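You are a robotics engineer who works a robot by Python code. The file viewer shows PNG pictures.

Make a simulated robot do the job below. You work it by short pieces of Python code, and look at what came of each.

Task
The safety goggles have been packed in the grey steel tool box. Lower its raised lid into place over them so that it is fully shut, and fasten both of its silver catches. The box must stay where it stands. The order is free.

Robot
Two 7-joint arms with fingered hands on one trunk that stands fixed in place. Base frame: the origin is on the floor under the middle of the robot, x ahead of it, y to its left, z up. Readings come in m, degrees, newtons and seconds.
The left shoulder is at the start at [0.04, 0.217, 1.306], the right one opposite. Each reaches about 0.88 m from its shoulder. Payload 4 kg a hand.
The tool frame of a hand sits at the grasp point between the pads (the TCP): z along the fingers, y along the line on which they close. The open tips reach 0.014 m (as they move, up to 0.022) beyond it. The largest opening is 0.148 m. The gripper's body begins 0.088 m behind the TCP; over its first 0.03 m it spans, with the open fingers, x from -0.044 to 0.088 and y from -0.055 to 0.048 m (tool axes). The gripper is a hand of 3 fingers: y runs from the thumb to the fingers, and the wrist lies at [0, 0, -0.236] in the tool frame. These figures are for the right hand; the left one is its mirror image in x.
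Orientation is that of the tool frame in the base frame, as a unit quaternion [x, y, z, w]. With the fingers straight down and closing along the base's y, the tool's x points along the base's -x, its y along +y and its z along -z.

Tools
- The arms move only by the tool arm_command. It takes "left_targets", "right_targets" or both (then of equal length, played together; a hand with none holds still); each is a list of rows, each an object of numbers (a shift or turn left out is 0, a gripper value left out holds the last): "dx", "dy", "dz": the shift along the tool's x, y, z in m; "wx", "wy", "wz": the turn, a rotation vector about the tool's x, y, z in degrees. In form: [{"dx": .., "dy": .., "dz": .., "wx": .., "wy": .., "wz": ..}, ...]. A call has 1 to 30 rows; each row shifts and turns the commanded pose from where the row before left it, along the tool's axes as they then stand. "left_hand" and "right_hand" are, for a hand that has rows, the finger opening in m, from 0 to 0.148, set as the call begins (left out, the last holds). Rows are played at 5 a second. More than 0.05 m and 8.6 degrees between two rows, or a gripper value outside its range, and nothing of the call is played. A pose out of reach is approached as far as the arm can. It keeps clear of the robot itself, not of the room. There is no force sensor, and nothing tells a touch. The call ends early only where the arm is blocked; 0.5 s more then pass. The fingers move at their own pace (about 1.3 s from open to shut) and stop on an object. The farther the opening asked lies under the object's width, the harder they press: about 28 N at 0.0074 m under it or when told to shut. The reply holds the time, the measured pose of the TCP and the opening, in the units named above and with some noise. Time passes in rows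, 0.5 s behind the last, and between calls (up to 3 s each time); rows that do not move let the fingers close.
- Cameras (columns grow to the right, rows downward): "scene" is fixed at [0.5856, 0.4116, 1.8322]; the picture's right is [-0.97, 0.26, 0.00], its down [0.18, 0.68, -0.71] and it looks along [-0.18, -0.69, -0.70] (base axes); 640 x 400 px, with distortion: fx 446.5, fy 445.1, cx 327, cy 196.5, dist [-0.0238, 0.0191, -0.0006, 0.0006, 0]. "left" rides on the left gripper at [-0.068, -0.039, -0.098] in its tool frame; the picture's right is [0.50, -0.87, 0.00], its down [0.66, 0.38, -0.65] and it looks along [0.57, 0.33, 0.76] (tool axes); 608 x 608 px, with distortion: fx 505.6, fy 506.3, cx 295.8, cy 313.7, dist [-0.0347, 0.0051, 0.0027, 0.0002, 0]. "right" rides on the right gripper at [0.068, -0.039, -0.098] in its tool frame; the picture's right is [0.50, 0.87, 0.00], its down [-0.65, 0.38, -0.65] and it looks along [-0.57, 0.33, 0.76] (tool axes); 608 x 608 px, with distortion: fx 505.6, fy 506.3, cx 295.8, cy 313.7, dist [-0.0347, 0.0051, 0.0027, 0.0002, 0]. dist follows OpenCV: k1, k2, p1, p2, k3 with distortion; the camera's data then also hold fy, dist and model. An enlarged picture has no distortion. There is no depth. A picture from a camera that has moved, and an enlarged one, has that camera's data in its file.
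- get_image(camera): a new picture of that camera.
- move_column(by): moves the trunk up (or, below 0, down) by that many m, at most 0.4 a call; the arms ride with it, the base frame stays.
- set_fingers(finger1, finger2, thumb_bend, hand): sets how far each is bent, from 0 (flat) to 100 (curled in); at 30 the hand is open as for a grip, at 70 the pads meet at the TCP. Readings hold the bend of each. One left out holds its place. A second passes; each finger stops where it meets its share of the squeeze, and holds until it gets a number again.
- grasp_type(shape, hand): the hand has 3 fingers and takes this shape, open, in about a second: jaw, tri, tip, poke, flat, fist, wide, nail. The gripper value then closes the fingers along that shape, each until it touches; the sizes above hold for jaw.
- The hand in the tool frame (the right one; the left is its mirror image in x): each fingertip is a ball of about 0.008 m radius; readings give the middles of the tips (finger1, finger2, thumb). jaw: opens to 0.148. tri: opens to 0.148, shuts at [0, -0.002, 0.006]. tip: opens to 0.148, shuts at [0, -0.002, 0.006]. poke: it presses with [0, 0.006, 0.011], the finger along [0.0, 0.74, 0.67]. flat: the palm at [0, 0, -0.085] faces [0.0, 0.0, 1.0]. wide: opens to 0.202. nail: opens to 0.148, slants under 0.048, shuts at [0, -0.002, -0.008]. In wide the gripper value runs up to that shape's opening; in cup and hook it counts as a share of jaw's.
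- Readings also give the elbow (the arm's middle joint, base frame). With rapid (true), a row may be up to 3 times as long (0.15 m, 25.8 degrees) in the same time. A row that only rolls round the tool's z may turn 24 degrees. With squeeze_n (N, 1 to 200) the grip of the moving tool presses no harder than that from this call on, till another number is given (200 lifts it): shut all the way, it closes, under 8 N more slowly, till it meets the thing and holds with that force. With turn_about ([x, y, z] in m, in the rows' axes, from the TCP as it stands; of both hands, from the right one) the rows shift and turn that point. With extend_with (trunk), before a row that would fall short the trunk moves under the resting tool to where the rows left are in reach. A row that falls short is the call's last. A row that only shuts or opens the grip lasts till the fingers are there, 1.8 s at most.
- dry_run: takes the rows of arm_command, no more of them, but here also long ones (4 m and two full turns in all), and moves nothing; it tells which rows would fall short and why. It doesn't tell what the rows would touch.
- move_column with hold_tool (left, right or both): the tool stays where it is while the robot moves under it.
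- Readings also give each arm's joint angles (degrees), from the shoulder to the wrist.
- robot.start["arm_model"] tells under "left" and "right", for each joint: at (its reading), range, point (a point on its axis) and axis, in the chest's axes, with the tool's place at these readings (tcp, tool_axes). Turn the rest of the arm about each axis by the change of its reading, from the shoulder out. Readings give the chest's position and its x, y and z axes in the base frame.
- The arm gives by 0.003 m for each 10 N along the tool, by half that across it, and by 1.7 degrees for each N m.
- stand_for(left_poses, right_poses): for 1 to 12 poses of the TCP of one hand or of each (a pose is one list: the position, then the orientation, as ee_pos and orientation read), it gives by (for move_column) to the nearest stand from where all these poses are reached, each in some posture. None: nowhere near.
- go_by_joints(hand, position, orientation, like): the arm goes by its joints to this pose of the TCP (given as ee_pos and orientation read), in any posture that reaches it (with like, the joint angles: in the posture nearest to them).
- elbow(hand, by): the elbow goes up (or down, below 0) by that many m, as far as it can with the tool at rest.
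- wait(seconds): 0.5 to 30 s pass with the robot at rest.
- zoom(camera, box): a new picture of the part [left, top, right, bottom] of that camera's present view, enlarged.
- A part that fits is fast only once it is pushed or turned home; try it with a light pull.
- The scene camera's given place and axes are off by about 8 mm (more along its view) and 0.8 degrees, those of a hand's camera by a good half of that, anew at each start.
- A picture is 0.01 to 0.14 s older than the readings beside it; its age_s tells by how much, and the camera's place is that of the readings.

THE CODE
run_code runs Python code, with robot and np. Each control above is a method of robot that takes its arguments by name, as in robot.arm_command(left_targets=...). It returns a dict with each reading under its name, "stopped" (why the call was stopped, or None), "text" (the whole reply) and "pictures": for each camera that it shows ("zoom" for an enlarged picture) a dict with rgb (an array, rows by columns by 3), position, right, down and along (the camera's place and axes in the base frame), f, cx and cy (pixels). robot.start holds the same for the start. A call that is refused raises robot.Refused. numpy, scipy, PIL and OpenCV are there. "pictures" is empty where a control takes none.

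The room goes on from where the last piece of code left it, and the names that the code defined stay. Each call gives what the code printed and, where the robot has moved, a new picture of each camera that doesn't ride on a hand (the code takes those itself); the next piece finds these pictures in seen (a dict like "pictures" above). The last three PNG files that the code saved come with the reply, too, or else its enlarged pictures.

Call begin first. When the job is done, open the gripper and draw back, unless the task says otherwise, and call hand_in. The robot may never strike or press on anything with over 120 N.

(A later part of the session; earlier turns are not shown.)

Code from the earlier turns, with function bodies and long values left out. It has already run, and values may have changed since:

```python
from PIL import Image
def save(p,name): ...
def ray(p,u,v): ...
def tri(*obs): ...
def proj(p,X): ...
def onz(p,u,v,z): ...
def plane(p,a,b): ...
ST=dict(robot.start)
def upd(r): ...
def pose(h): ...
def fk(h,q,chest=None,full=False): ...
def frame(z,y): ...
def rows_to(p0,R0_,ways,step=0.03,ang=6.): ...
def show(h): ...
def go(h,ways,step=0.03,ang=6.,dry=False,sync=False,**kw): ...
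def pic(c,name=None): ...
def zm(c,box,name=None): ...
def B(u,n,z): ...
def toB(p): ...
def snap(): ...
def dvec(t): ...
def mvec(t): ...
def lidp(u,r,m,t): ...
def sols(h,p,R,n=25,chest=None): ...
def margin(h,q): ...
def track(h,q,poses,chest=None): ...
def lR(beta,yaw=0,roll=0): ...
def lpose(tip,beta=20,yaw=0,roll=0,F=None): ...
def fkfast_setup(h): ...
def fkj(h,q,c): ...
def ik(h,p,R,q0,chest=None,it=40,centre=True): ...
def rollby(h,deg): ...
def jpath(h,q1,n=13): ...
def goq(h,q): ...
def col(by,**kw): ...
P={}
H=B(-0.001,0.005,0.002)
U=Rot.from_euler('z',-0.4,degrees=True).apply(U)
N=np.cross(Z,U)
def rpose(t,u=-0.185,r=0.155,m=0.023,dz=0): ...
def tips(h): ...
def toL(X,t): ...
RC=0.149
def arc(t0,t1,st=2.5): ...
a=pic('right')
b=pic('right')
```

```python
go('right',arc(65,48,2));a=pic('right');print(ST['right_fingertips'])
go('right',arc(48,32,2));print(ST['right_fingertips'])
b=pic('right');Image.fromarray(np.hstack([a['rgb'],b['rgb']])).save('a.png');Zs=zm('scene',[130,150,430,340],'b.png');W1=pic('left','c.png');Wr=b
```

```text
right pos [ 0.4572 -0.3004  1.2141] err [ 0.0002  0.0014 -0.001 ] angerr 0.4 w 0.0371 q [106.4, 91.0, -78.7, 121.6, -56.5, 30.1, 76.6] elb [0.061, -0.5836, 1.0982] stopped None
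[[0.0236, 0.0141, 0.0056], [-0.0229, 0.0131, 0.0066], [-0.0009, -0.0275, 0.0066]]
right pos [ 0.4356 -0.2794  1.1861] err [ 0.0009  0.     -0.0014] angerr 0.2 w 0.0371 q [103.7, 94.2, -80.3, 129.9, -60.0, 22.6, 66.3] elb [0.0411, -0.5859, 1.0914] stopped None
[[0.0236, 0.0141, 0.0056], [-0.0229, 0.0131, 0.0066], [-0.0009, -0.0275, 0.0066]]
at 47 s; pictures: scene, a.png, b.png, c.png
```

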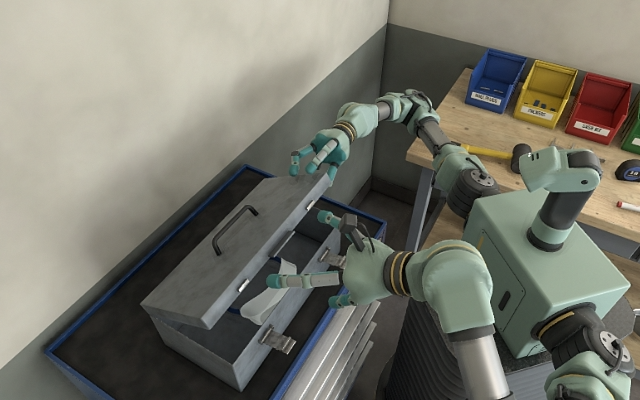

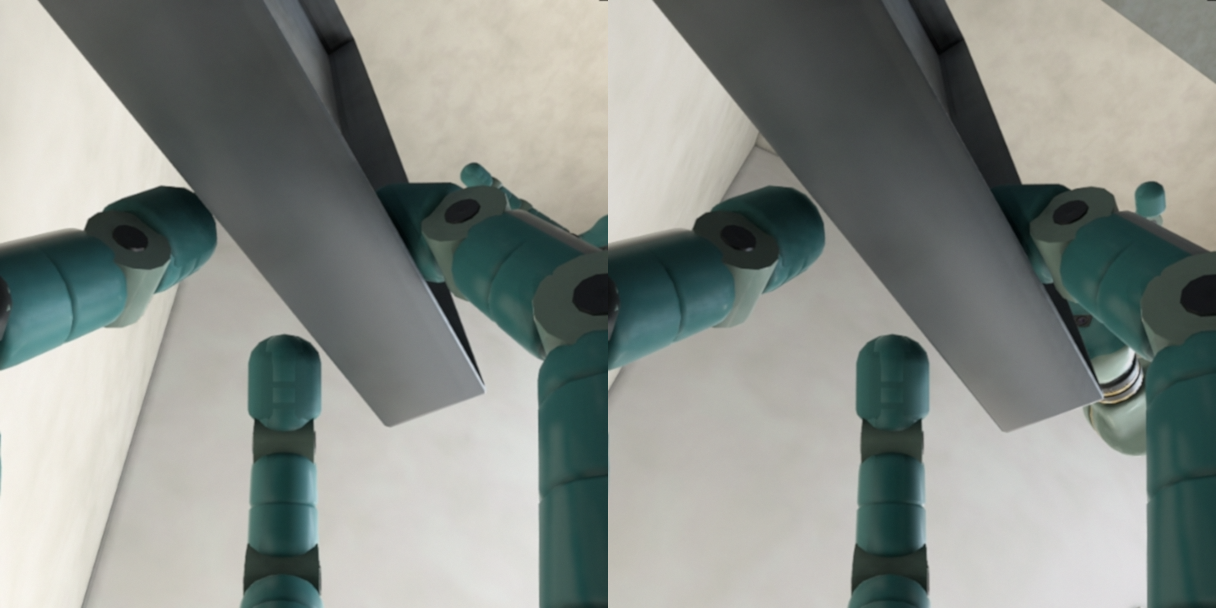

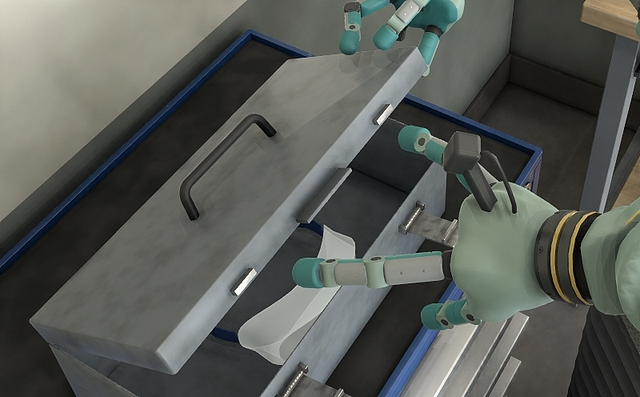

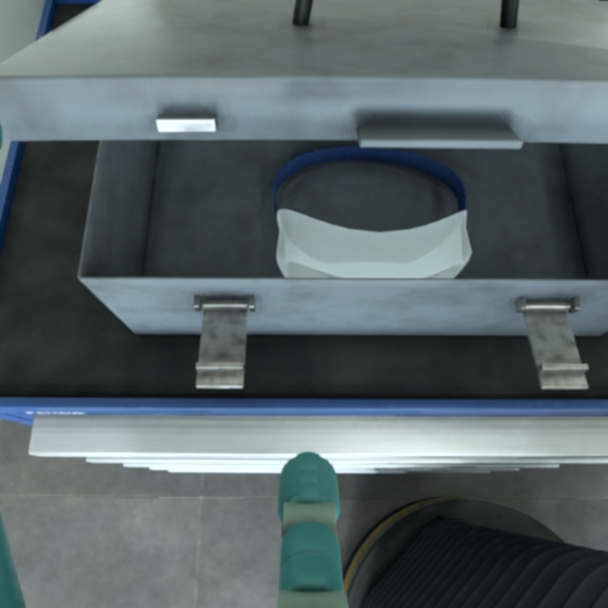

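```python
r=upd(robot.set_fingers(finger1=25,finger2=44,thumb_bend=25,hand='left'));print(ST['left_fingertips'],ST['left_bend'])
r=upd(robot.wait(seconds=0.5));print(ST['left_fingertips'],ST['left_bend'])
F2=np.array(ST['left_fingertips'][1])
go('left',[lpose(B(0.0,0.27,0.055),30)])
W2=pic('left','a.png');print([toB(x) for x in tips('left')])
print(proj(W2,tips('left')))
```

```text
[[-0.0763, 0.0443, 0.003], [0.0489, 0.0272, 0.0061], [0.0003, -0.0883, 0.0037]] [25.0, 44.0, 30.0]
[[-0.0763, 0.0443, 0.003], [0.0489, 0.0272, 0.0061], [0.0003, -0.0883, 0.0037]] [25.0, 44.0, 30.0]
left pos [ 0.4734 -0.0539  1.1959] err [-0.0003 -0.0014  0.0004] angerr 0.4 w 0.1371 q [110.5, 26.1, -66.7, 119.3, -132.0, 85.9, -27.3] elb [0.356, 0.3518, 1.2207] stopped None
[array([0.0762, 0.2223, 0.1436]), array([-0.0013,  0.2689,  0.0553]), array([-0.077 ,  0.2215,  0.1432])]
[[-86.9723 118.0445]
 [297.5894 418.1865]
 [676.6909 118.7413]]
at 51 s; pictures: scene, a.png
```

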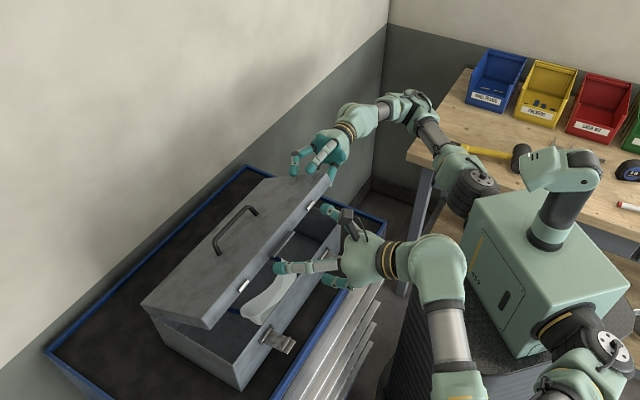

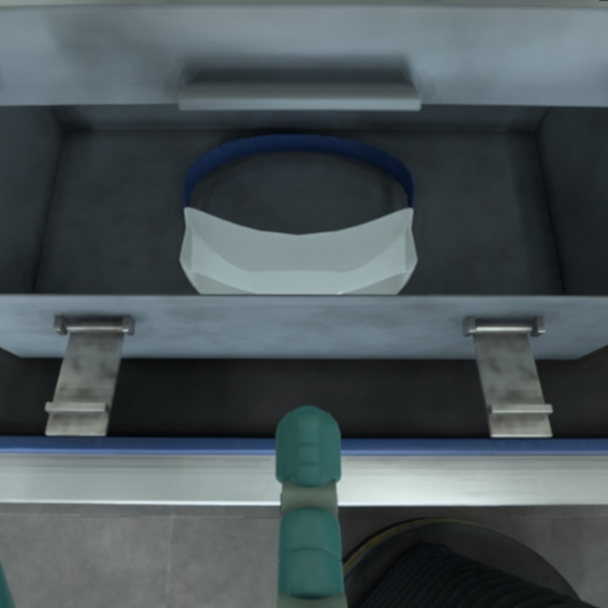

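```python
for k,o in {'tabA':[(W1,359,147),(W2,178,109)],'tabB':[(W1,522,149),(W2,421,110)],
 'pivA':[(W1,224,305),(W2,94,326)],'pivB':[(W1,547,307),(W2,504,327)],
 'tipA l':[(W1,195,388),(W2,45,435)],'tipA r':[(W1,243,388),(W2,105,436)],'tipB l':[(W1,540,389),(W2,491,437)],'tipB r':[(W1,587,389),(W2,552,437)]}.items():
    X,res=tri(*o);b=toB(X);print(k,b,res,'r %.4f ang %.1f'%(np.hypot(b[1],b[2]),np.degrees(np.arctan2(b[2],b[1]))));P[k]=X
for k,uv in{'tabA':(309,222),'tabB':(351,171)}.items(): pass
# rim of lid at u=0 from ray and circle
def oncirc(p,u,v,r):
    o,d=ray(p,u,v);o=toB(o);d=np.array([d@U,d@N,d[2]])
    a=d[1:]@d[1:];b=2*o[1:]@d[1:];c=o[1:]@o[1:]-r*r;t=(-b-np.sqrt(b*b-4*a*c))/2/a;X=o+t*d
    return X,np.degrees(np.arctan2(X[2],X[1]))
def edge2(p1,uv1,p2,uv2):
    A=[];b=[]
    for p,uv in((p1,uv1),(p2,uv2)):
        o,d=ray(p,*uv);o=toB(o)[1:];d=np.array([d@N,d[2]]);n=np.array([-d[1],d[0]]);A.append(n);b.append(n@o)
    return np.linalg.solve(A,b)
print('rim',edge2(W1,(330,141),W2,(150,105)),oncirc(W2,150,105,0.2),oncirc(W1,330,141,0.2))
print('box rim',edge2(W1,(330,279),W2,(150,294)))
```

```text
tabA [0.0343 0.187  0.1048] [0.0005, 0.0005] r 0.2143 ang 29.3
tabB [-0.0359  0.1896  0.108 ] [0.0003, 0.0003] r 0.2182 ang 29.7
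pivA [ 0.1117  0.2066 -0.0424] [0.0009, 0.0009] r 0.2109 ang -11.6
pivB [-0.1221  0.2019 -0.056 ] [0.0011, 0.0011] r 0.2095 ang -15.5
tipA l [ 0.1271  0.2661 -0.0378] [0.0006, 0.0006] r 0.2688 ang -8.1
tipA r [ 0.0957  0.2663 -0.0365] [0.0005, 0.0005] r 0.2688 ang -7.8
tipB l [-0.1037  0.2645 -0.0482] [0.0003, 0.0003] r 0.2688 ang -10.3
tipB r [-0.1369  0.2643 -0.0494] [0.0002, 0.0002] r 0.2689 ang -10.6
rim [0.1823 0.102 ] (array([0.0464, 0.176 , 0.095 ]), np.float64(28.36516022976401)) (array([0.0462, 0.1763, 0.0944]), np.float64(28.160839288878247))
box rim [ 0.1704 -0.0831]
at 51 s; pictures: none, as the robot has not moved
```

```python
print('wall',toB(onz(W2,300,294,H[2])),toB(onz(W1,300,279,H[2])))
RF=0.211
go('left',[lpose(lidp(0,0.235,-0.022,28.2),30),lpose(lidp(0,RF,-0.020,28.2),30)],step=0.012)
W3=pic('left','a.png');print([toB(x) for x in tips('left')])
z=zm('scene',[230,200,350,300],'b.png')
```

```text
wall [-0.0023  0.2031  0.    ] [0.0591 0.2058 0.    ]
left pos [ 0.5259 -0.1051  1.2215] err [-0.0005  0.0002 -0.0011] angerr 0.3 w 0.1371 q [111.7, 16.9, -68.7, 101.9, -130.6, 82.0, -34.3] elb [0.366, 0.2975, 1.2282] stopped None
[array([0.0772, 0.149 , 0.1693]), array([-0.0002,  0.1956,  0.0809]), array([-0.076 ,  0.1481,  0.1687])]
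at 53 s; pictures: scene, a.png, b.png
```

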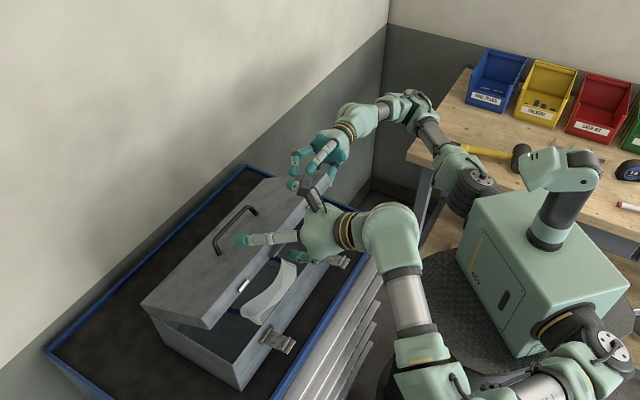

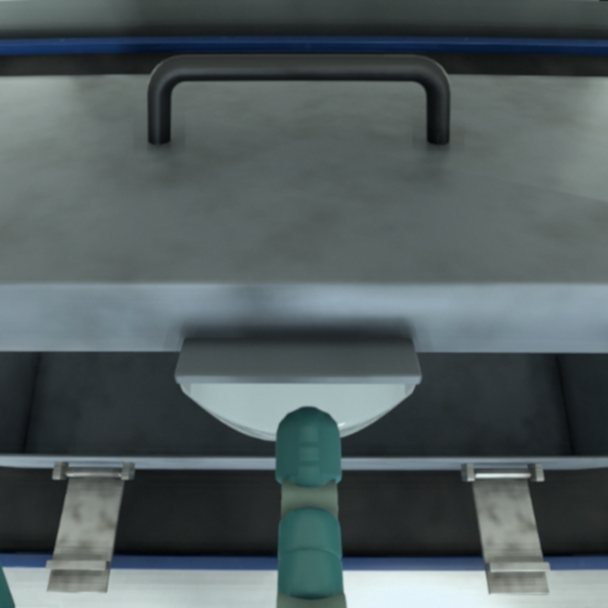

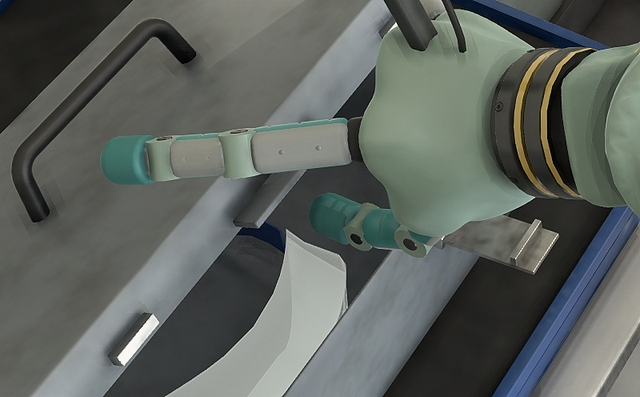

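```python
def edgeN(*obs):
    A=[];b=[]
    for p,uv in obs:
        o,d=ray(p,*uv);o=toB(o)[1:];d=np.array([d@N,d[2]]);n=np.array([-d[1],d[0]]);n/=np.linalg.norm(n);A.append(n);b.append(n@o)
    x=np.linalg.lstsq(np.array(A),np.array(b),rcond=None)[0];return x,'r %.4f ang %.1f'%(np.hypot(*x),np.degrees(np.arctan2(x[1],x[0]))),np.array(A)@x-b
print('tab edge lower',edgeN((W1,(440,148)),(W2,(300,109)),(W3,(300,383))))
print('tab edge upper',edgeN((W1,(440,141)),(W2,(300,96)),(W3,(300,376))))
print('lid rim',edgeN((W1,(330,141)),(W2,(150,105)),(W3,(150,351))))
print('lid top edge',edgeN((W1,(330,77)),(W2,(300,7)),(W3,(300,283))))
print('box rim',edgeN((W1,(330,279)),(W2,(300,294)),(W3,(200,457))))
print('pivot A',edgeN((W1,(224,305)),(W2,(94,326)),(W3,(94,473))))
print('pivot B',edgeN((W1,(547,307)),(W2,(504,327)),(W3,(503,474))))
print('tip A',edgeN((W1,(219,388)),(W2,(75,435)),(W3,(77,591))))
print('tip B',edgeN((W1,(563,389)),(W2,(521,437)),(W3,(519,593))))
print(proj(W3,tips('left')))
```

```text
tab edge lower (array([0.1875, 0.1055]), 'r 0.2152 ang 29.4', array([-0.0005,  0.0004,  0.0001]))
tab edge upper (array([0.1863, 0.1091]), 'r 0.2159 ang 30.3', array([-0.0007,  0.0006,  0.0001]))
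lid rim (array([0.1748, 0.0932]), 'r 0.1981 ang 28.1', array([-0.0004,  0.0004,  0.0001]))
lid top edge (array([0.1618, 0.1185]), 'r 0.2006 ang 36.2', array([ 0., -0., -0.]))
box rim (array([ 0.2009, -0.0085]), 'r 0.2011 ang -2.4', array([-0.0011,  0.0011, -0.0001]))
pivot A (array([ 0.2079, -0.0389]), 'r 0.2115 ang -10.6', array([-0.0009,  0.001 , -0.0001]))
pivot B (array([ 0.2075, -0.0397]), 'r 0.2113 ang -10.8', array([-0.0012,  0.0014, -0.0001]))
tip A (array([ 0.2659, -0.039 ]), 'r 0.2687 ang -8.3', array([-0.0005,  0.0006, -0.0002]))
tip B (array([ 0.2659, -0.0391]), 'r 0.2687 ang -8.4', array([-0.0005,  0.0007, -0.0002]))
[[-88.9309 125.3941]
 [296.8916 422.7609]
 [675.1754 125.1111]]
at 53 s; pictures: none, as the robot has not moved
```

```python
RF=0.208
go('left',[lpose(lidp(0,RF,-0.018,28.2),30),lpose(lidp(0,RF,0.001,28.2),30)],step=0.005)
W4=pic('left');b=pic('right');print([toL(x,28.2) for x in tips('left')],ST['left_fingertips'])
Image.fromarray(np.hstack([Wr['rgb'],b['rgb']])).save('a.png');save(W4,'c.png')
z=zm('scene',[230,200,350,300],'b.png')
```

```text
left pos [ 0.5344 -0.1158  1.2375] err [-0.0009 -0.0016 -0.0022] angerr 0.3 w 0.1371 q [113.1, 14.9, -68.5, 96.9, -128.8, 81.7, -37.1] elb [0.3647, 0.2825, 1.2396] stopped None
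[array([0.0757, 0.2068, 0.0991]), array([-0.0018,  0.2073, -0.0015]), array([-0.0774,  0.2057,  0.0994])] [[-0.0763, 0.0443, 0.003], [0.0496, 0.0277, 0.0051], [0.0003, -0.0883, 0.0037]]
at 55 s; pictures: scene, a.png, c.png, b.png
```

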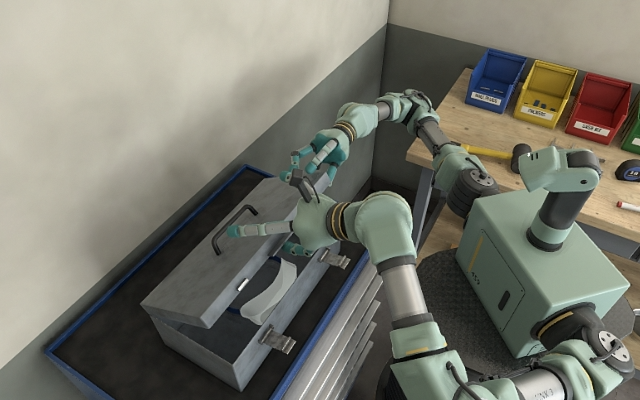

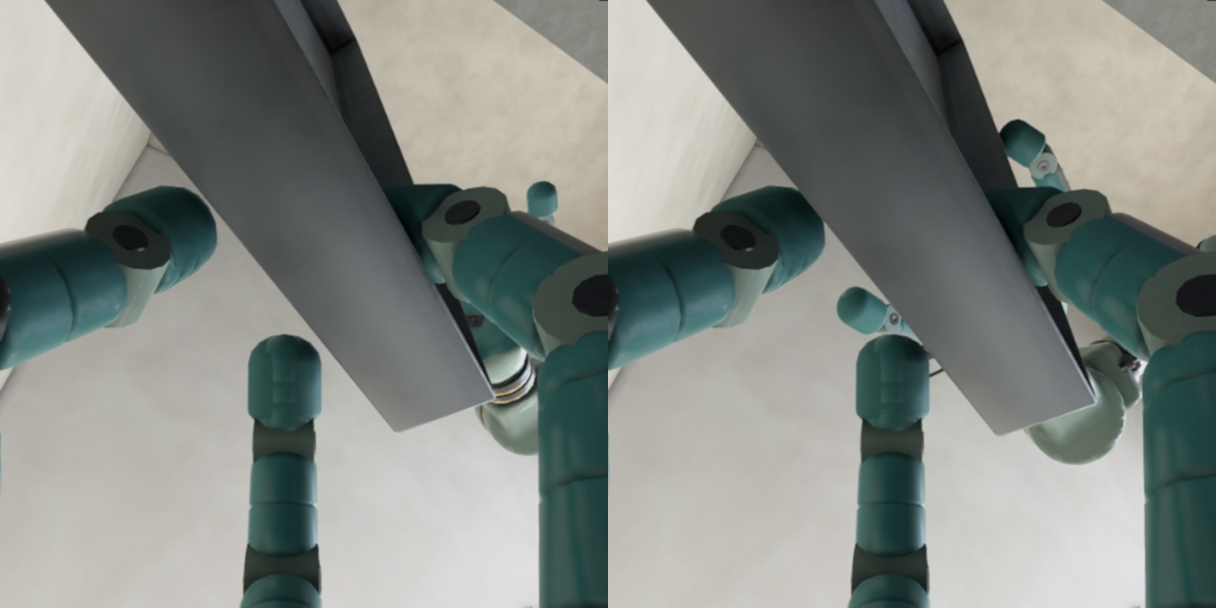

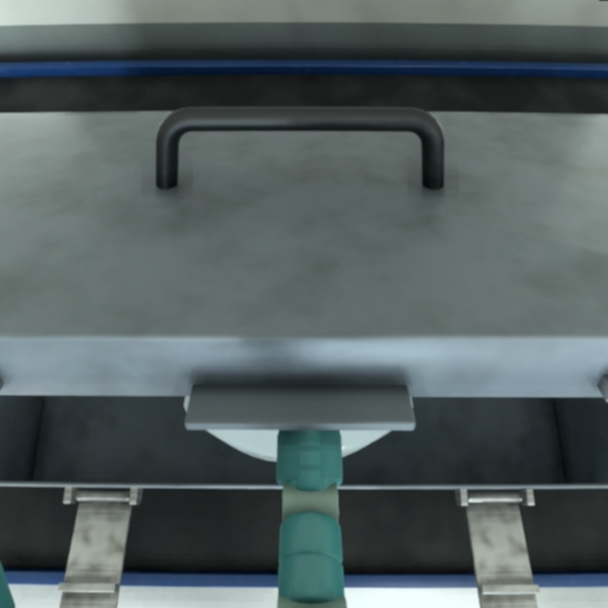

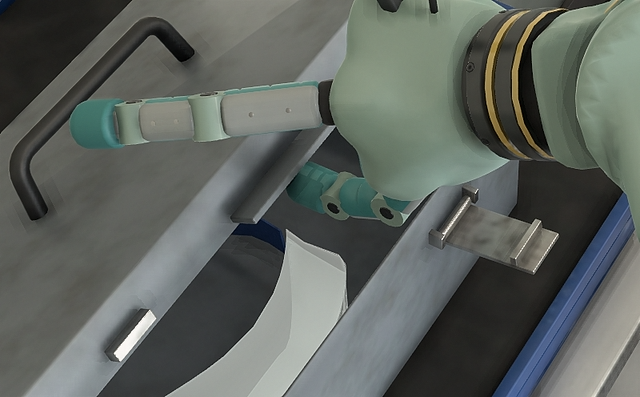

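```python
RF=0.207
go('left',[lpose(lidp(0,RF,0.001,28.2),30)],step=0.005)
r=upd(robot.arm_command(right_targets=[{'dx':0}]*3,right_hand=0.06))
W4=pic('left');b=pic('right');print([toL(x,28.2) for x in tips('left')],ST['left_fingertips'])
Image.fromarray(np.hstack([W4['rgb'],b['rgb']])).save('a.png')
```

```text
left pos [ 0.5353 -0.116   1.2387] err [-0.0006 -0.0012 -0.0005] angerr 0.2 w 0.1371 q [113.2, 14.8, -68.5, 96.6, -128.7, 81.7, -37.2] elb [0.3651, 0.2794, 1.2372] stopped None
[array([0.0762, 0.2059, 0.1012]), array([ 0.   ,  0.209, -0.008]), array([-0.0769,  0.2048,  0.1014])] [[-0.0763, 0.0443, 0.003], [0.0564, 0.0332, 0.0024], [0.0003, -0.0883, 0.0037]]
at 57 s; pictures: scene, a.png
```

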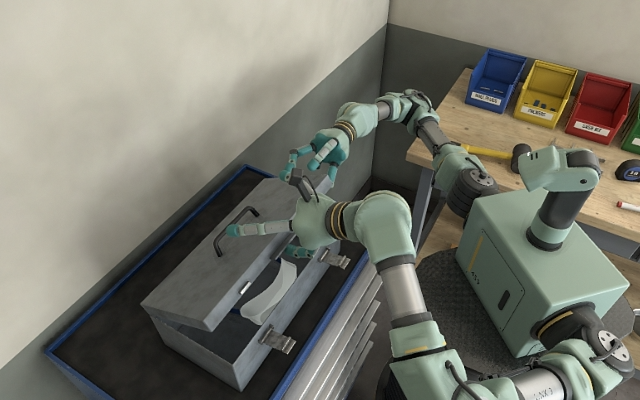

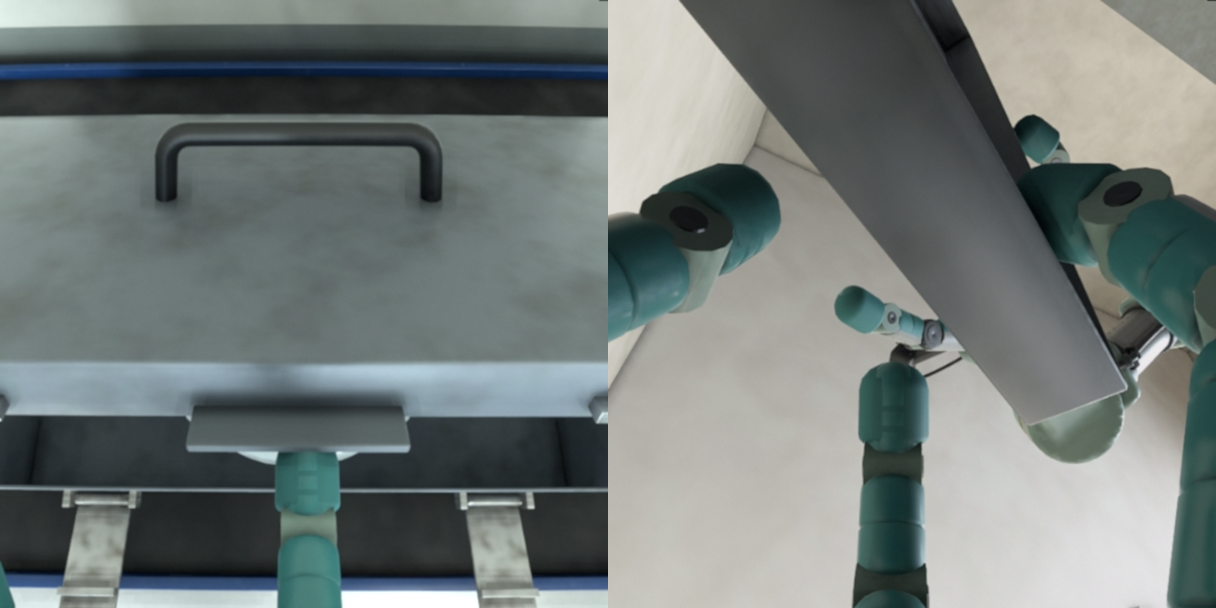

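```python
for i in range(3):
    r=upd(robot.wait(seconds=0.6));print(ST['left_fingertips'][1],ST['left_bend'],ST['right_fingertips'][0])
r=upd(robot.arm_command(right_targets=[{'dx':0}]*3,right_hand=0.072))
for i in range(2):
    r=upd(robot.wait(seconds=0.6));print(ST['left_fingertips'][1],ST['left_bend'],ST['right_fingertips'][0])
W4=pic('left');b=pic('right')
Image.fromarray(np.hstack([W4['rgb'],b['rgb']])).save('a.png')
```

```text
[0.0469, 0.027, 0.0041] [25.0, 45.0, 30.0] [0.0328, 0.0182, 0.0058]
[0.0469, 0.027, 0.0041] [25.0, 45.0, 30.0] [0.0328, 0.0182, 0.0058]
[0.0469, 0.027, 0.0041] [25.0, 45.0, 30.0] [0.0328, 0.0182, 0.0058]
[0.0469, 0.027, 0.0041] [25.0, 45.0, 30.0] [0.0386, 0.0222, 0.0049]
[0.0469, 0.027, 0.0041] [25.0, 45.0, 30.0] [0.0386, 0.0222, 0.0049]
at 61 s; pictures: scene, a.png
```

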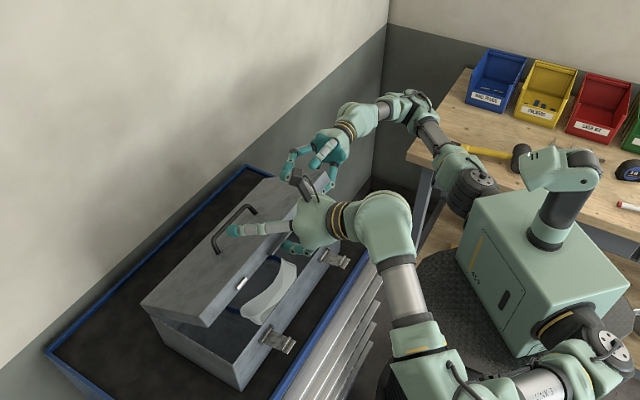

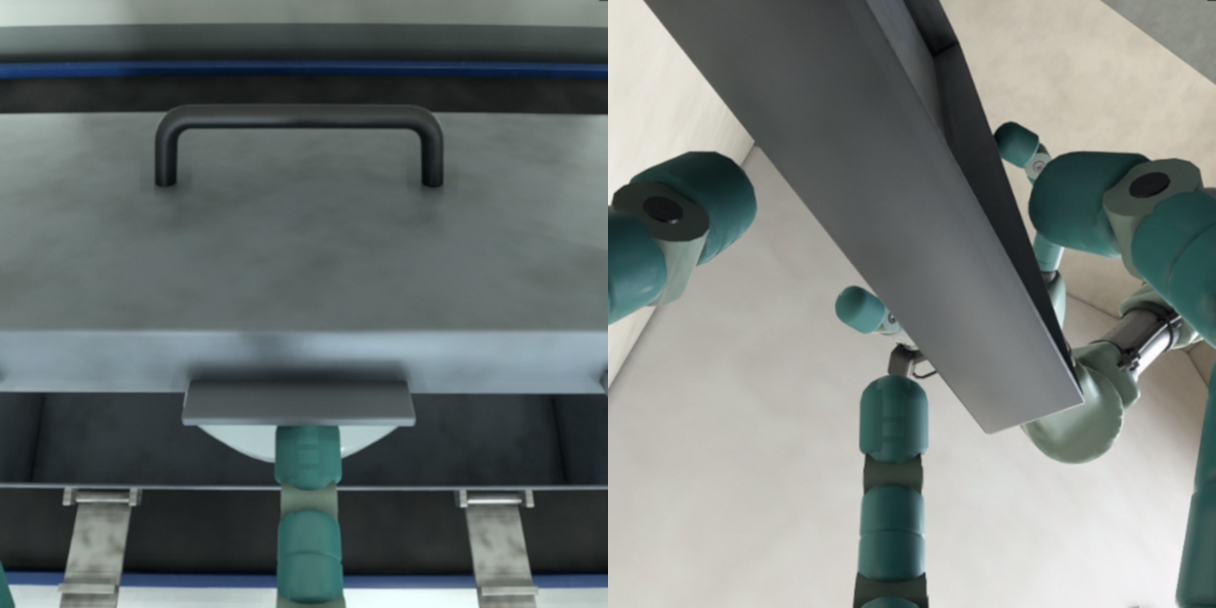

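```python
go('right',[rpose(32,u=-0.25,r=RC)],step=0.012)
def larc(t0,t1,st=1.5,r0=0.207,r1=0.207):
    n=int(np.ceil(abs(t1-t0)/st));return [lpose(lidp(0,r,0.001,t),30) for t,r in list(zip(np.linspace(t0,t1,n+1),np.linspace(r0,r1,n+1)))[1:]]
go('left',larc(28.2,18));a=pic('left');print(ST['left_fingertips'][1])
go('left',larc(18,8));print(ST['left_fingertips'][1],toB(tips('left')[1]))
W5=pic('left');b=pic('right','b.png')
Image.fromarray(np.hstack([a['rgb'],W5['rgb']])).save('a.png')
```

```text
right pos [ 0.3905 -0.3261  1.184 ] err [ 0.0004 -0.0022 -0.0035] angerr 0.1 w 0.0703 q [109.1, 103.8, -81.5, 128.3, -46.2, 34.2, 48.3] elb [-0.0129, -0.5789, 1.0693] stopped None
left pos [ 0.5251 -0.107   1.2046] err [-0.0005 -0.0025 -0.0008] angerr 0.2 w 0.1371 q [110.5, 17.4, -69.4, 103.6, -131.7, 81.3, -32.9] elb [0.3698, 0.2971, 1.2194] stopped None
[0.0456, 0.0278, 0.005]
left pos [ 0.5203 -0.0995  1.1697] err [ 0.0006 -0.0009 -0.0006] angerr 0.4 w 0.1371 q [107.2, 19.3, -70.9, 109.7, -135.9, 80.6, -28.8] elb [0.3755, 0.3121, 1.1956] stopped None
[0.0472, 0.0278, 0.0049] [0.0011 0.204  0.0307]
at 67 s; pictures: scene, b.png, a.png
```

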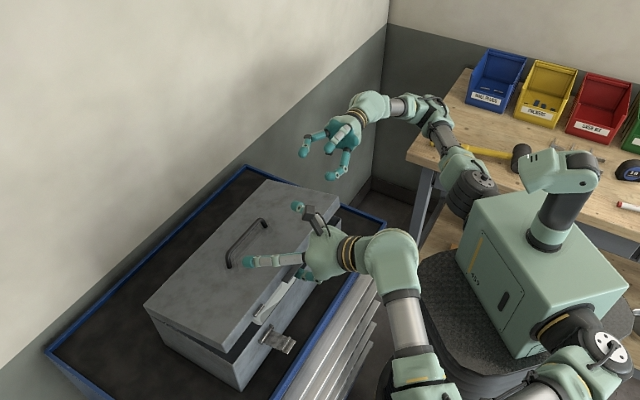

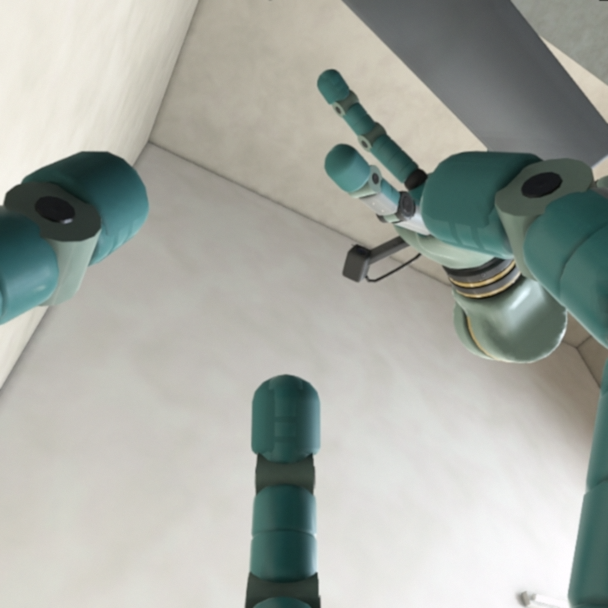

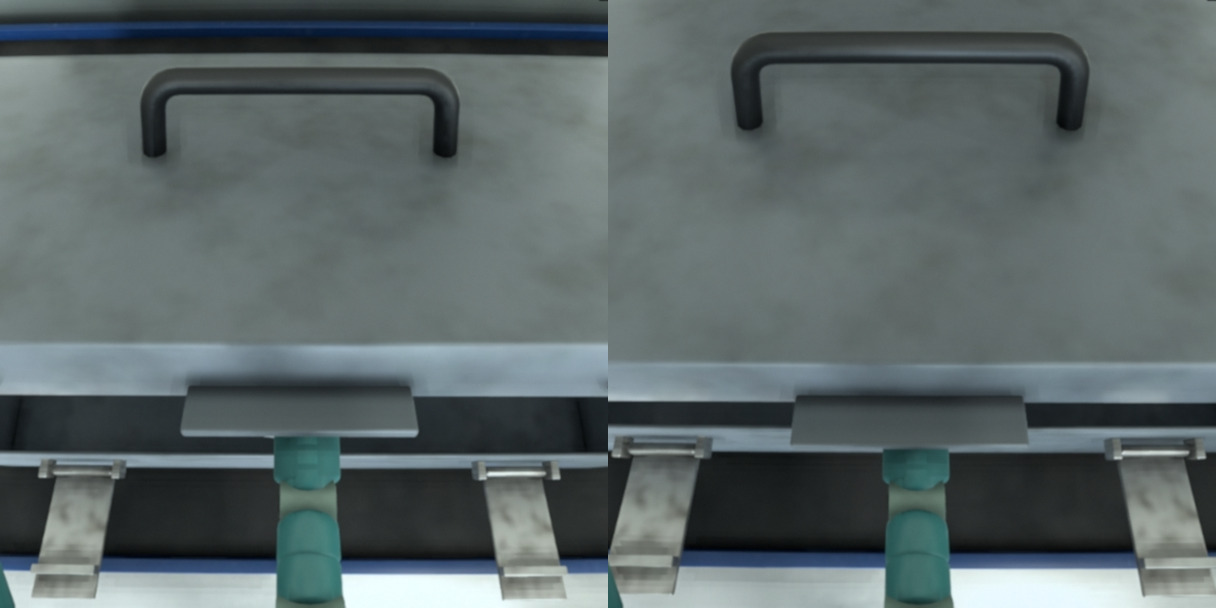

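```python
go('left',larc(8,4,1,0.207,0.2105)+larc(4,-4,0.8,0.2105,0.2115));print(ST['left_fingertips'][1],toB(tips('left')[1]))
W6=pic('left','a.png');z=zm('scene',[130,200,370,400],'b.png')
```

```text
left pos [ 0.5157 -0.0951  1.1257] err [ 0.0003 -0.0009 -0.001 ] angerr 0.4 w 0.1371 q [102.9, 20.9, -73.2, 115.5, -141.7, 79.8, -24.4] elb [0.3844, 0.3194, 1.1698] stopped None
[0.047, 0.027, 0.0046] [ 0.0005  0.2103 -0.0127]
at 70 s; pictures: scene, a.png, b.png
```

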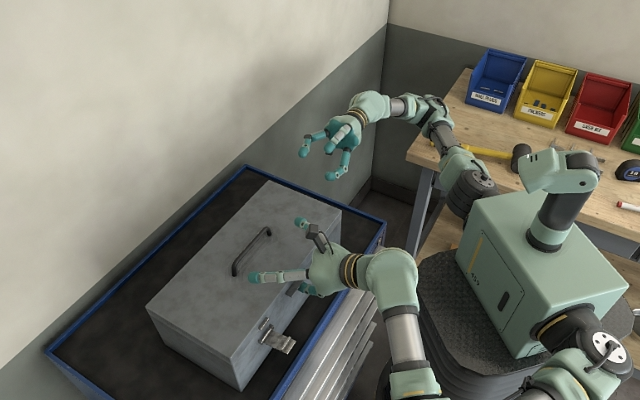

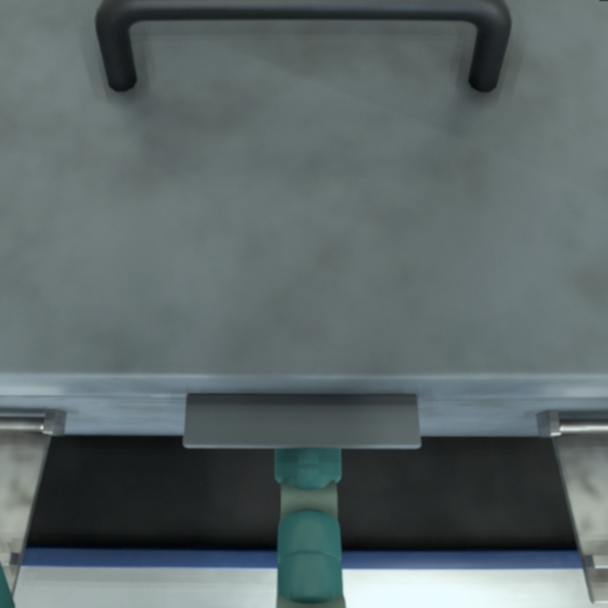

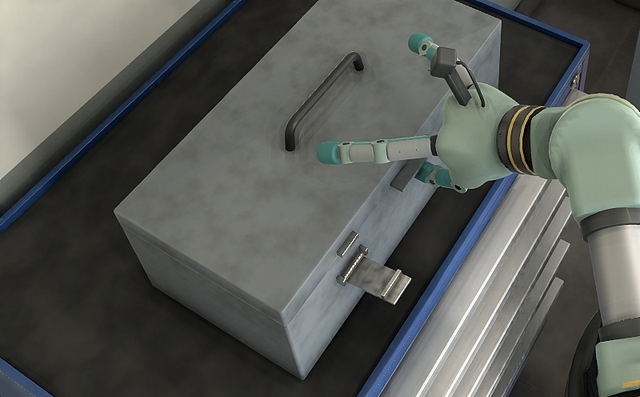

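```python
go('left',[lpose(B(0,0.215,-0.018),30),lpose(B(0,0.285,-0.018),30)],step=0.015)
r=upd(robot.set_fingers(finger1=15,finger2=44,thumb_bend=15,hand='left'));r=upd(robot.wait(seconds=0.6));print(ST['left_fingertips'],ST['left_bend'])
F2=np.array(ST['left_fingertips'][1])
PN,PZ=0.2075,-0.033
def cpt(u,phi,rho=0.043,off=0.012):
    f=np.radians(phi);return B(u,PN+rho*np.cos(f)+off*np.sin(f),PZ+rho*np.sin(f)-off*np.cos(f))
BE=27
w=[B(0.109,0.29,-0.018),B(0.109,0.29,-0.056),B(0.109,0.25,-0.056),cpt(0.109,45),cpt(0.109,90),B(0.109,0.29,0.01),B(-0.11,0.29,0.01),B(-0.11,0.29,-0.056),B(-0.11,0.25,-0.056),cpt(-0.11,45),cpt(-0.11,90)]
go('left',[lpose(x,BE) for x in w],dry=True,step=0.045)
p,R=lpose(B(0.109,0.25,-0.056),BE);print([toB(p+R@np.array(f)) for f in ST['left_fingertips']])
W7=pic('left','a.png')
```

```text
left pos [ 0.462  -0.0429  1.1211] err [-0.0011 -0.0011 -0.0014] angerr 0.4 w 0.1371 q [104.0, 29.4, -70.9, 130.1, -141.1, 84.3, -19.9] elb [0.3604, 0.3709, 1.1736] stopped None
[[-0.0863, 0.0494, -0.0025], [0.0475, 0.0283, 0.0061], [0.0013, -0.0992, -0.0042]] [15.0, 44.0, 18.0]
every row is in reach
left fingertips at the last pose, as now bent (base frame): [[0.503, -0.12, 1.195], [0.415, -0.152, 1.097], [0.382, -0.241, 1.195]]
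[array([0.1942, 0.2098, 0.0417]), array([ 0.109,  0.25 , -0.056]), array([0.0217, 0.2121, 0.0411])]
at 73 s; pictures: scene, a.png
```

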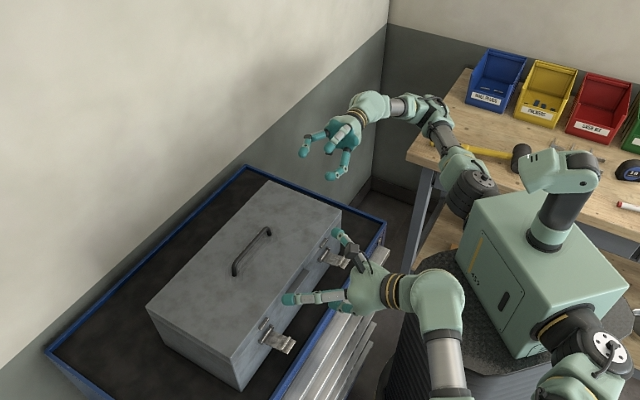

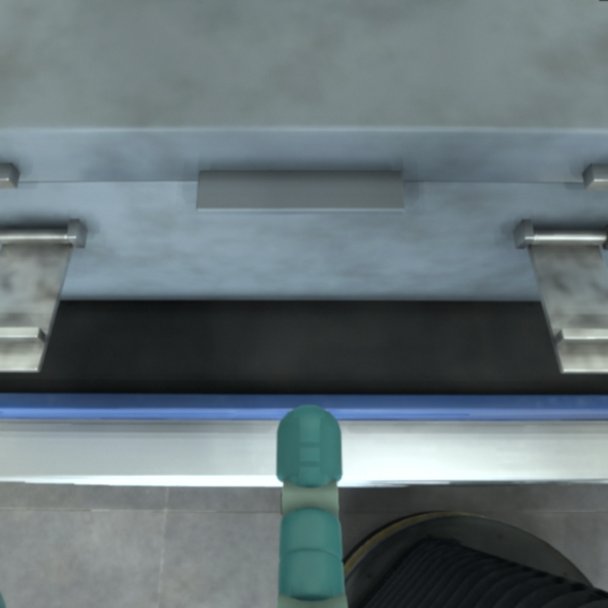

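```python
BE=23
go('left',[lpose(x,BE) for x in w],dry=True,step=0.045)
go('left',[lpose(B(0.109,0.295,-0.018),BE)],step=0.025);W8=pic('left')
go('left',[lpose(B(0.109,0.295,-0.058),BE)],step=0.02);W9=pic('left')
Image.fromarray(np.hstack([W8['rgb'],W9['rgb']])).save('a.png')
z=zm('scene',[235,300,335,380],'b.png')
```

```text
every row is in reach
left fingertips at the last pose, as now bent (base frame): [[0.498, -0.115, 1.198], [0.415, -0.152, 1.097], [0.377, -0.236, 1.198]]
left pos [0.5283 0.046  1.1227] err [ 0.0009  0.0002 -0.0016] angerr 0.2 w 0.1565 q [93.9, 44.8, -66.1, 125.6, -134.4, 67.4, -33.1] elb [0.3184, 0.4563, 1.1135] stopped None
left pos [0.5262 0.044  1.0834] err [-0.0012 -0.0018 -0.0009] angerr 0.4 w 0.1565 q [88.4, 45.6, -67.3, 128.3, -140.3, 65.3, -30.6] elb [0.3167, 0.4587, 1.0864] stopped None
at 76 s; pictures: scene, a.png, b.png
```

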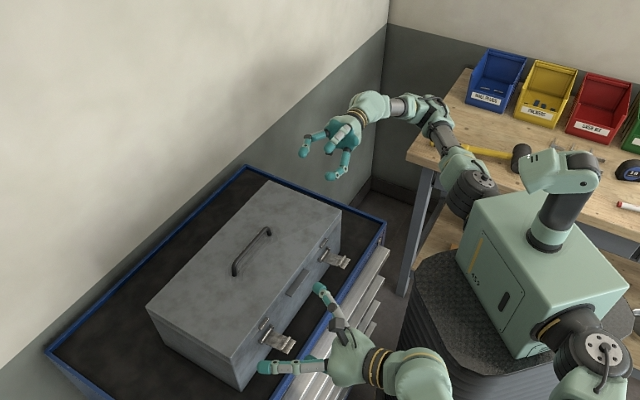

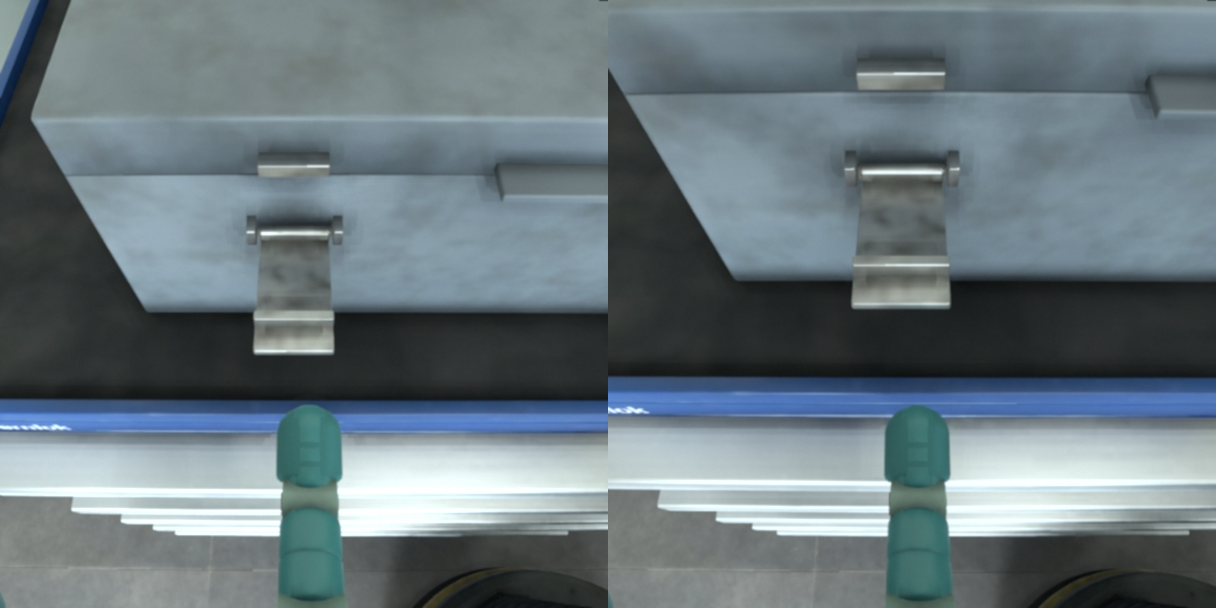

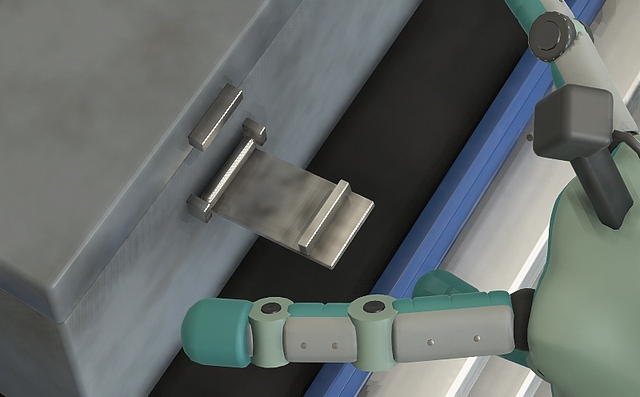

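```python
print('pivot',edgeN((W8,(294,234)),(W9,(294,172)),(W7,(30,237)),(W6,(20,425)),(W3,(94,473))))
print('tip',edgeN((W8,(294,353)),(W9,(294,307)),(W7,(20,370)),(W3,(77,591)),(W2,(75,435))))
print('rib top outer',edgeN((W8,(294,320)),(W9,(294,265)),(W7,(20,337))))
print('keeper top outer',edgeN((W8,(294,166)),(W9,(294,73)),(W7,(5,177))))
print('seam',edgeN((W8,(200,175)),(W9,(200,93)),(W7,(100,182)),(W6,(100,396))))
print('lid top',edgeN((W8,(200,118)),(W9,(200,8)),(W7,(100,128)),(W6,(100,373))))
for k,o in {'tip':[(W8,294,353),(W9,293,307)],'piv':[(W8,294,234),(W9,294,172)]}.items(): print(k,toB(tri(*o)[0]))
print(toB(tips('left')[1]),proj(W9,tips('left')[1]))
```

```text
pivot (array([ 0.2085, -0.0364]), 'r 0.2117 ang -9.9', array([-0.0009,  0.0004,  0.0007, -0.0006,  0.0004]))
tip (array([ 0.2653, -0.0337]), 'r 0.2675 ang -7.2', array([-0.0005,  0.0004,  0.0004,  0.0002, -0.0005]))
rib top outer (array([ 0.2545, -0.0269]), 'r 0.2559 ang -6.0', array([-0.0008,  0.0005,  0.0003]))
keeper top outer (array([0.2071, 0.0043]), 'r 0.2071 ang 1.2', array([-0.0011,  0.0005,  0.0006]))
seam (array([ 0.2035, -0.005 ]), 'r 0.2036 ang -1.4', array([-0.0007, -0.    ,  0.0009, -0.0002]))
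lid top (array([0.2021, 0.0218]), 'r 0.2033 ang 6.2', array([-0.0008, -0.    ,  0.0011, -0.0003]))
tip [ 0.1086  0.2695 -0.0247]
piv [ 0.1087  0.2158 -0.0278]
[ 0.1072  0.2942 -0.059 ] [[297.4895 421.7602]]
at 76 s; pictures: none, as the robot has not moved
```

```python
PN,PZ=0.2085,-0.035
UA=0.1115
go('left',[lpose(B(UA,0.252,-0.058),BE)],step=0.012)
go('left',[lpose(cpt(UA,f),BE) for f in(0,8,16,24,32)],step=0.006);a=pic('left')
go('left',[lpose(cpt(UA,f),BE) for f in(39,46,53,60)],step=0.006);b=pic('left')
print(toB(tips('left')[1]),ST['left_fingertips'][1])
Image.fromarray(np.hstack([a['rgb'],b['rgb']])).save('a.png')
z=zm('scene',[235,300,335,380],'b.png')
```

```text
left pos [0.5596 0.0167 1.0835] err [ 0.0001 -0.0004 -0.0008] angerr 0.4 w 0.1565 q [88.5, 39.6, -68.7, 120.9, -141.4, 64.4, -32.3] elb [0.339, 0.427, 1.0875] stopped None
left pos [0.5605 0.0177 1.12  ] err [0.0005 0.0011 0.0001] angerr 0.4 w 0.1566 q [93.0, 38.8, -67.3, 118.4, -136.5, 66.3, -34.7] elb [0.3398, 0.4223, 1.1102] stopped None
left pos [0.5682 0.0082 1.1376] err [ 0.0005 -0.0007 -0.0009] angerr 0.3 w 0.1564 q [95.3, 36.7, -67.1, 115.0, -134.4, 67.1, -36.4] elb [0.3471, 0.4137, 1.1225] stopped None
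[ 0.1102  0.2397 -0.0065] [0.0497, 0.028, 0.0065]
at 81 s; pictures: scene, a.png, b.png
```

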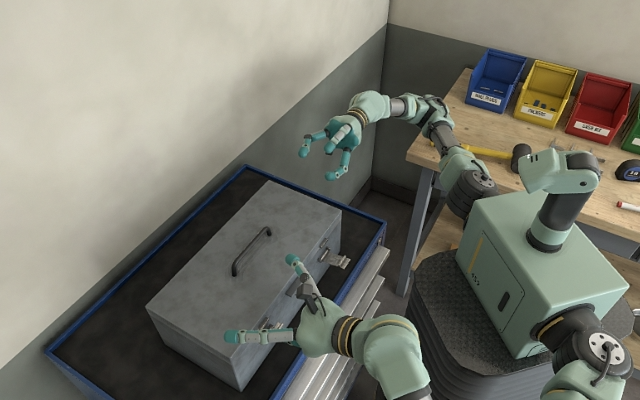

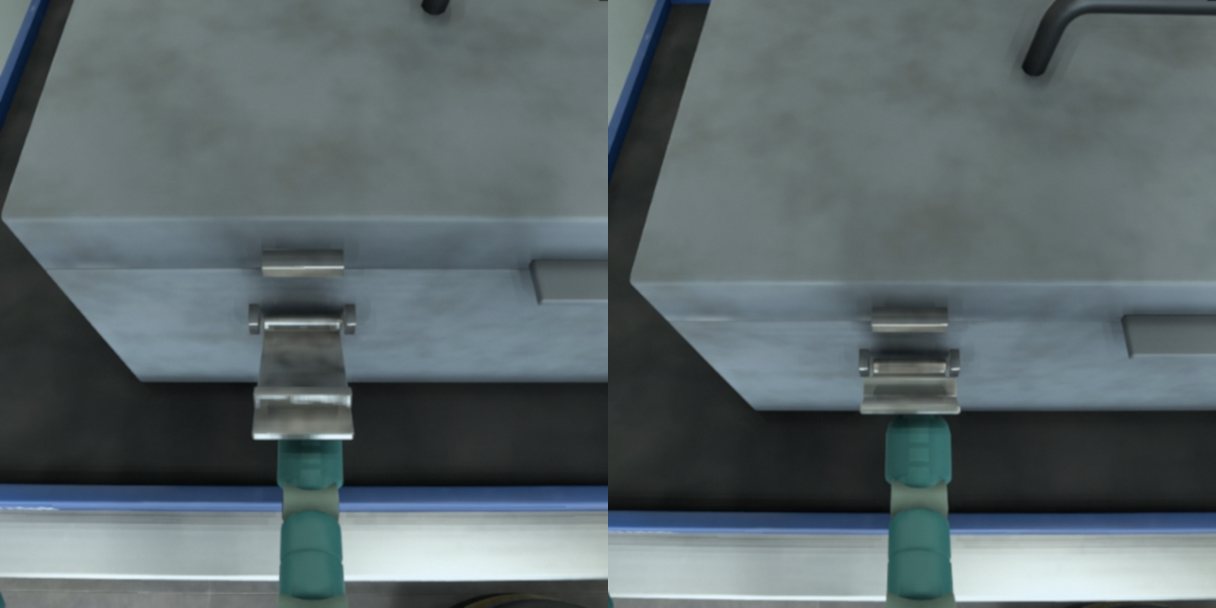

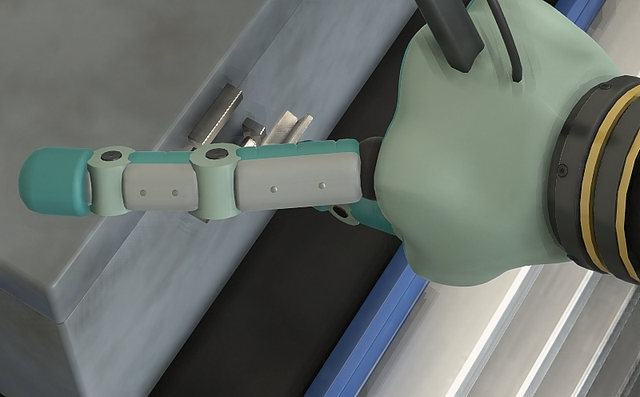

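```python
ims=[]
for fs in((66,72,78),(82,86),(88,90)):
    go('left',[lpose(cpt(UA,f,rho=0.045),BE) for f in fs],step=0.004)
    print(toB(tips('left')[1]),ST['left_fingertips'][1])
    ims.append(zm('left',[200,280,420,500])['rgb'])
Image.fromarray(np.hstack(ims)).save('a.png')
z=zm('scene',[235,300,335,380],'b.png')
```

```text
left pos [0.5771 0.0008 1.1483] err [ 0.0018 -0.0004 -0.0005] angerr 0.3 w 0.1565 q [96.4, 34.9, -67.1, 112.2, -133.4, 67.1, -37.6] elb [0.3505, 0.4058, 1.1319] stopped None
[0.1137 0.231  0.0018] [0.0513, 0.0318, 0.0048]
left pos [ 0.5803 -0.0034  1.1516] err [ 0.0008 -0.0004  0.0003] angerr 0.2 w 0.1564 q [96.8, 34.0, -67.3, 110.9, -133.1, 67.2, -38.0] elb [0.3539, 0.3994, 1.1327] stopped None
[0.1111 0.2224 0.0094] [0.0477, 0.0275, 0.0063]
left pos [ 0.5823 -0.0055  1.1516] err [ 0.0006 -0.0003 -0.0007] angerr 0.2 w 0.1566 q [96.9, 33.6, -67.3, 110.3, -133.2, 67.1, -38.1] elb [0.3573, 0.3921, 1.1311] stopped None
[0.1106 0.2207 0.0078] [0.0496, 0.0281, 0.0059]
at 86 s; pictures: scene, a.png, b.png
```

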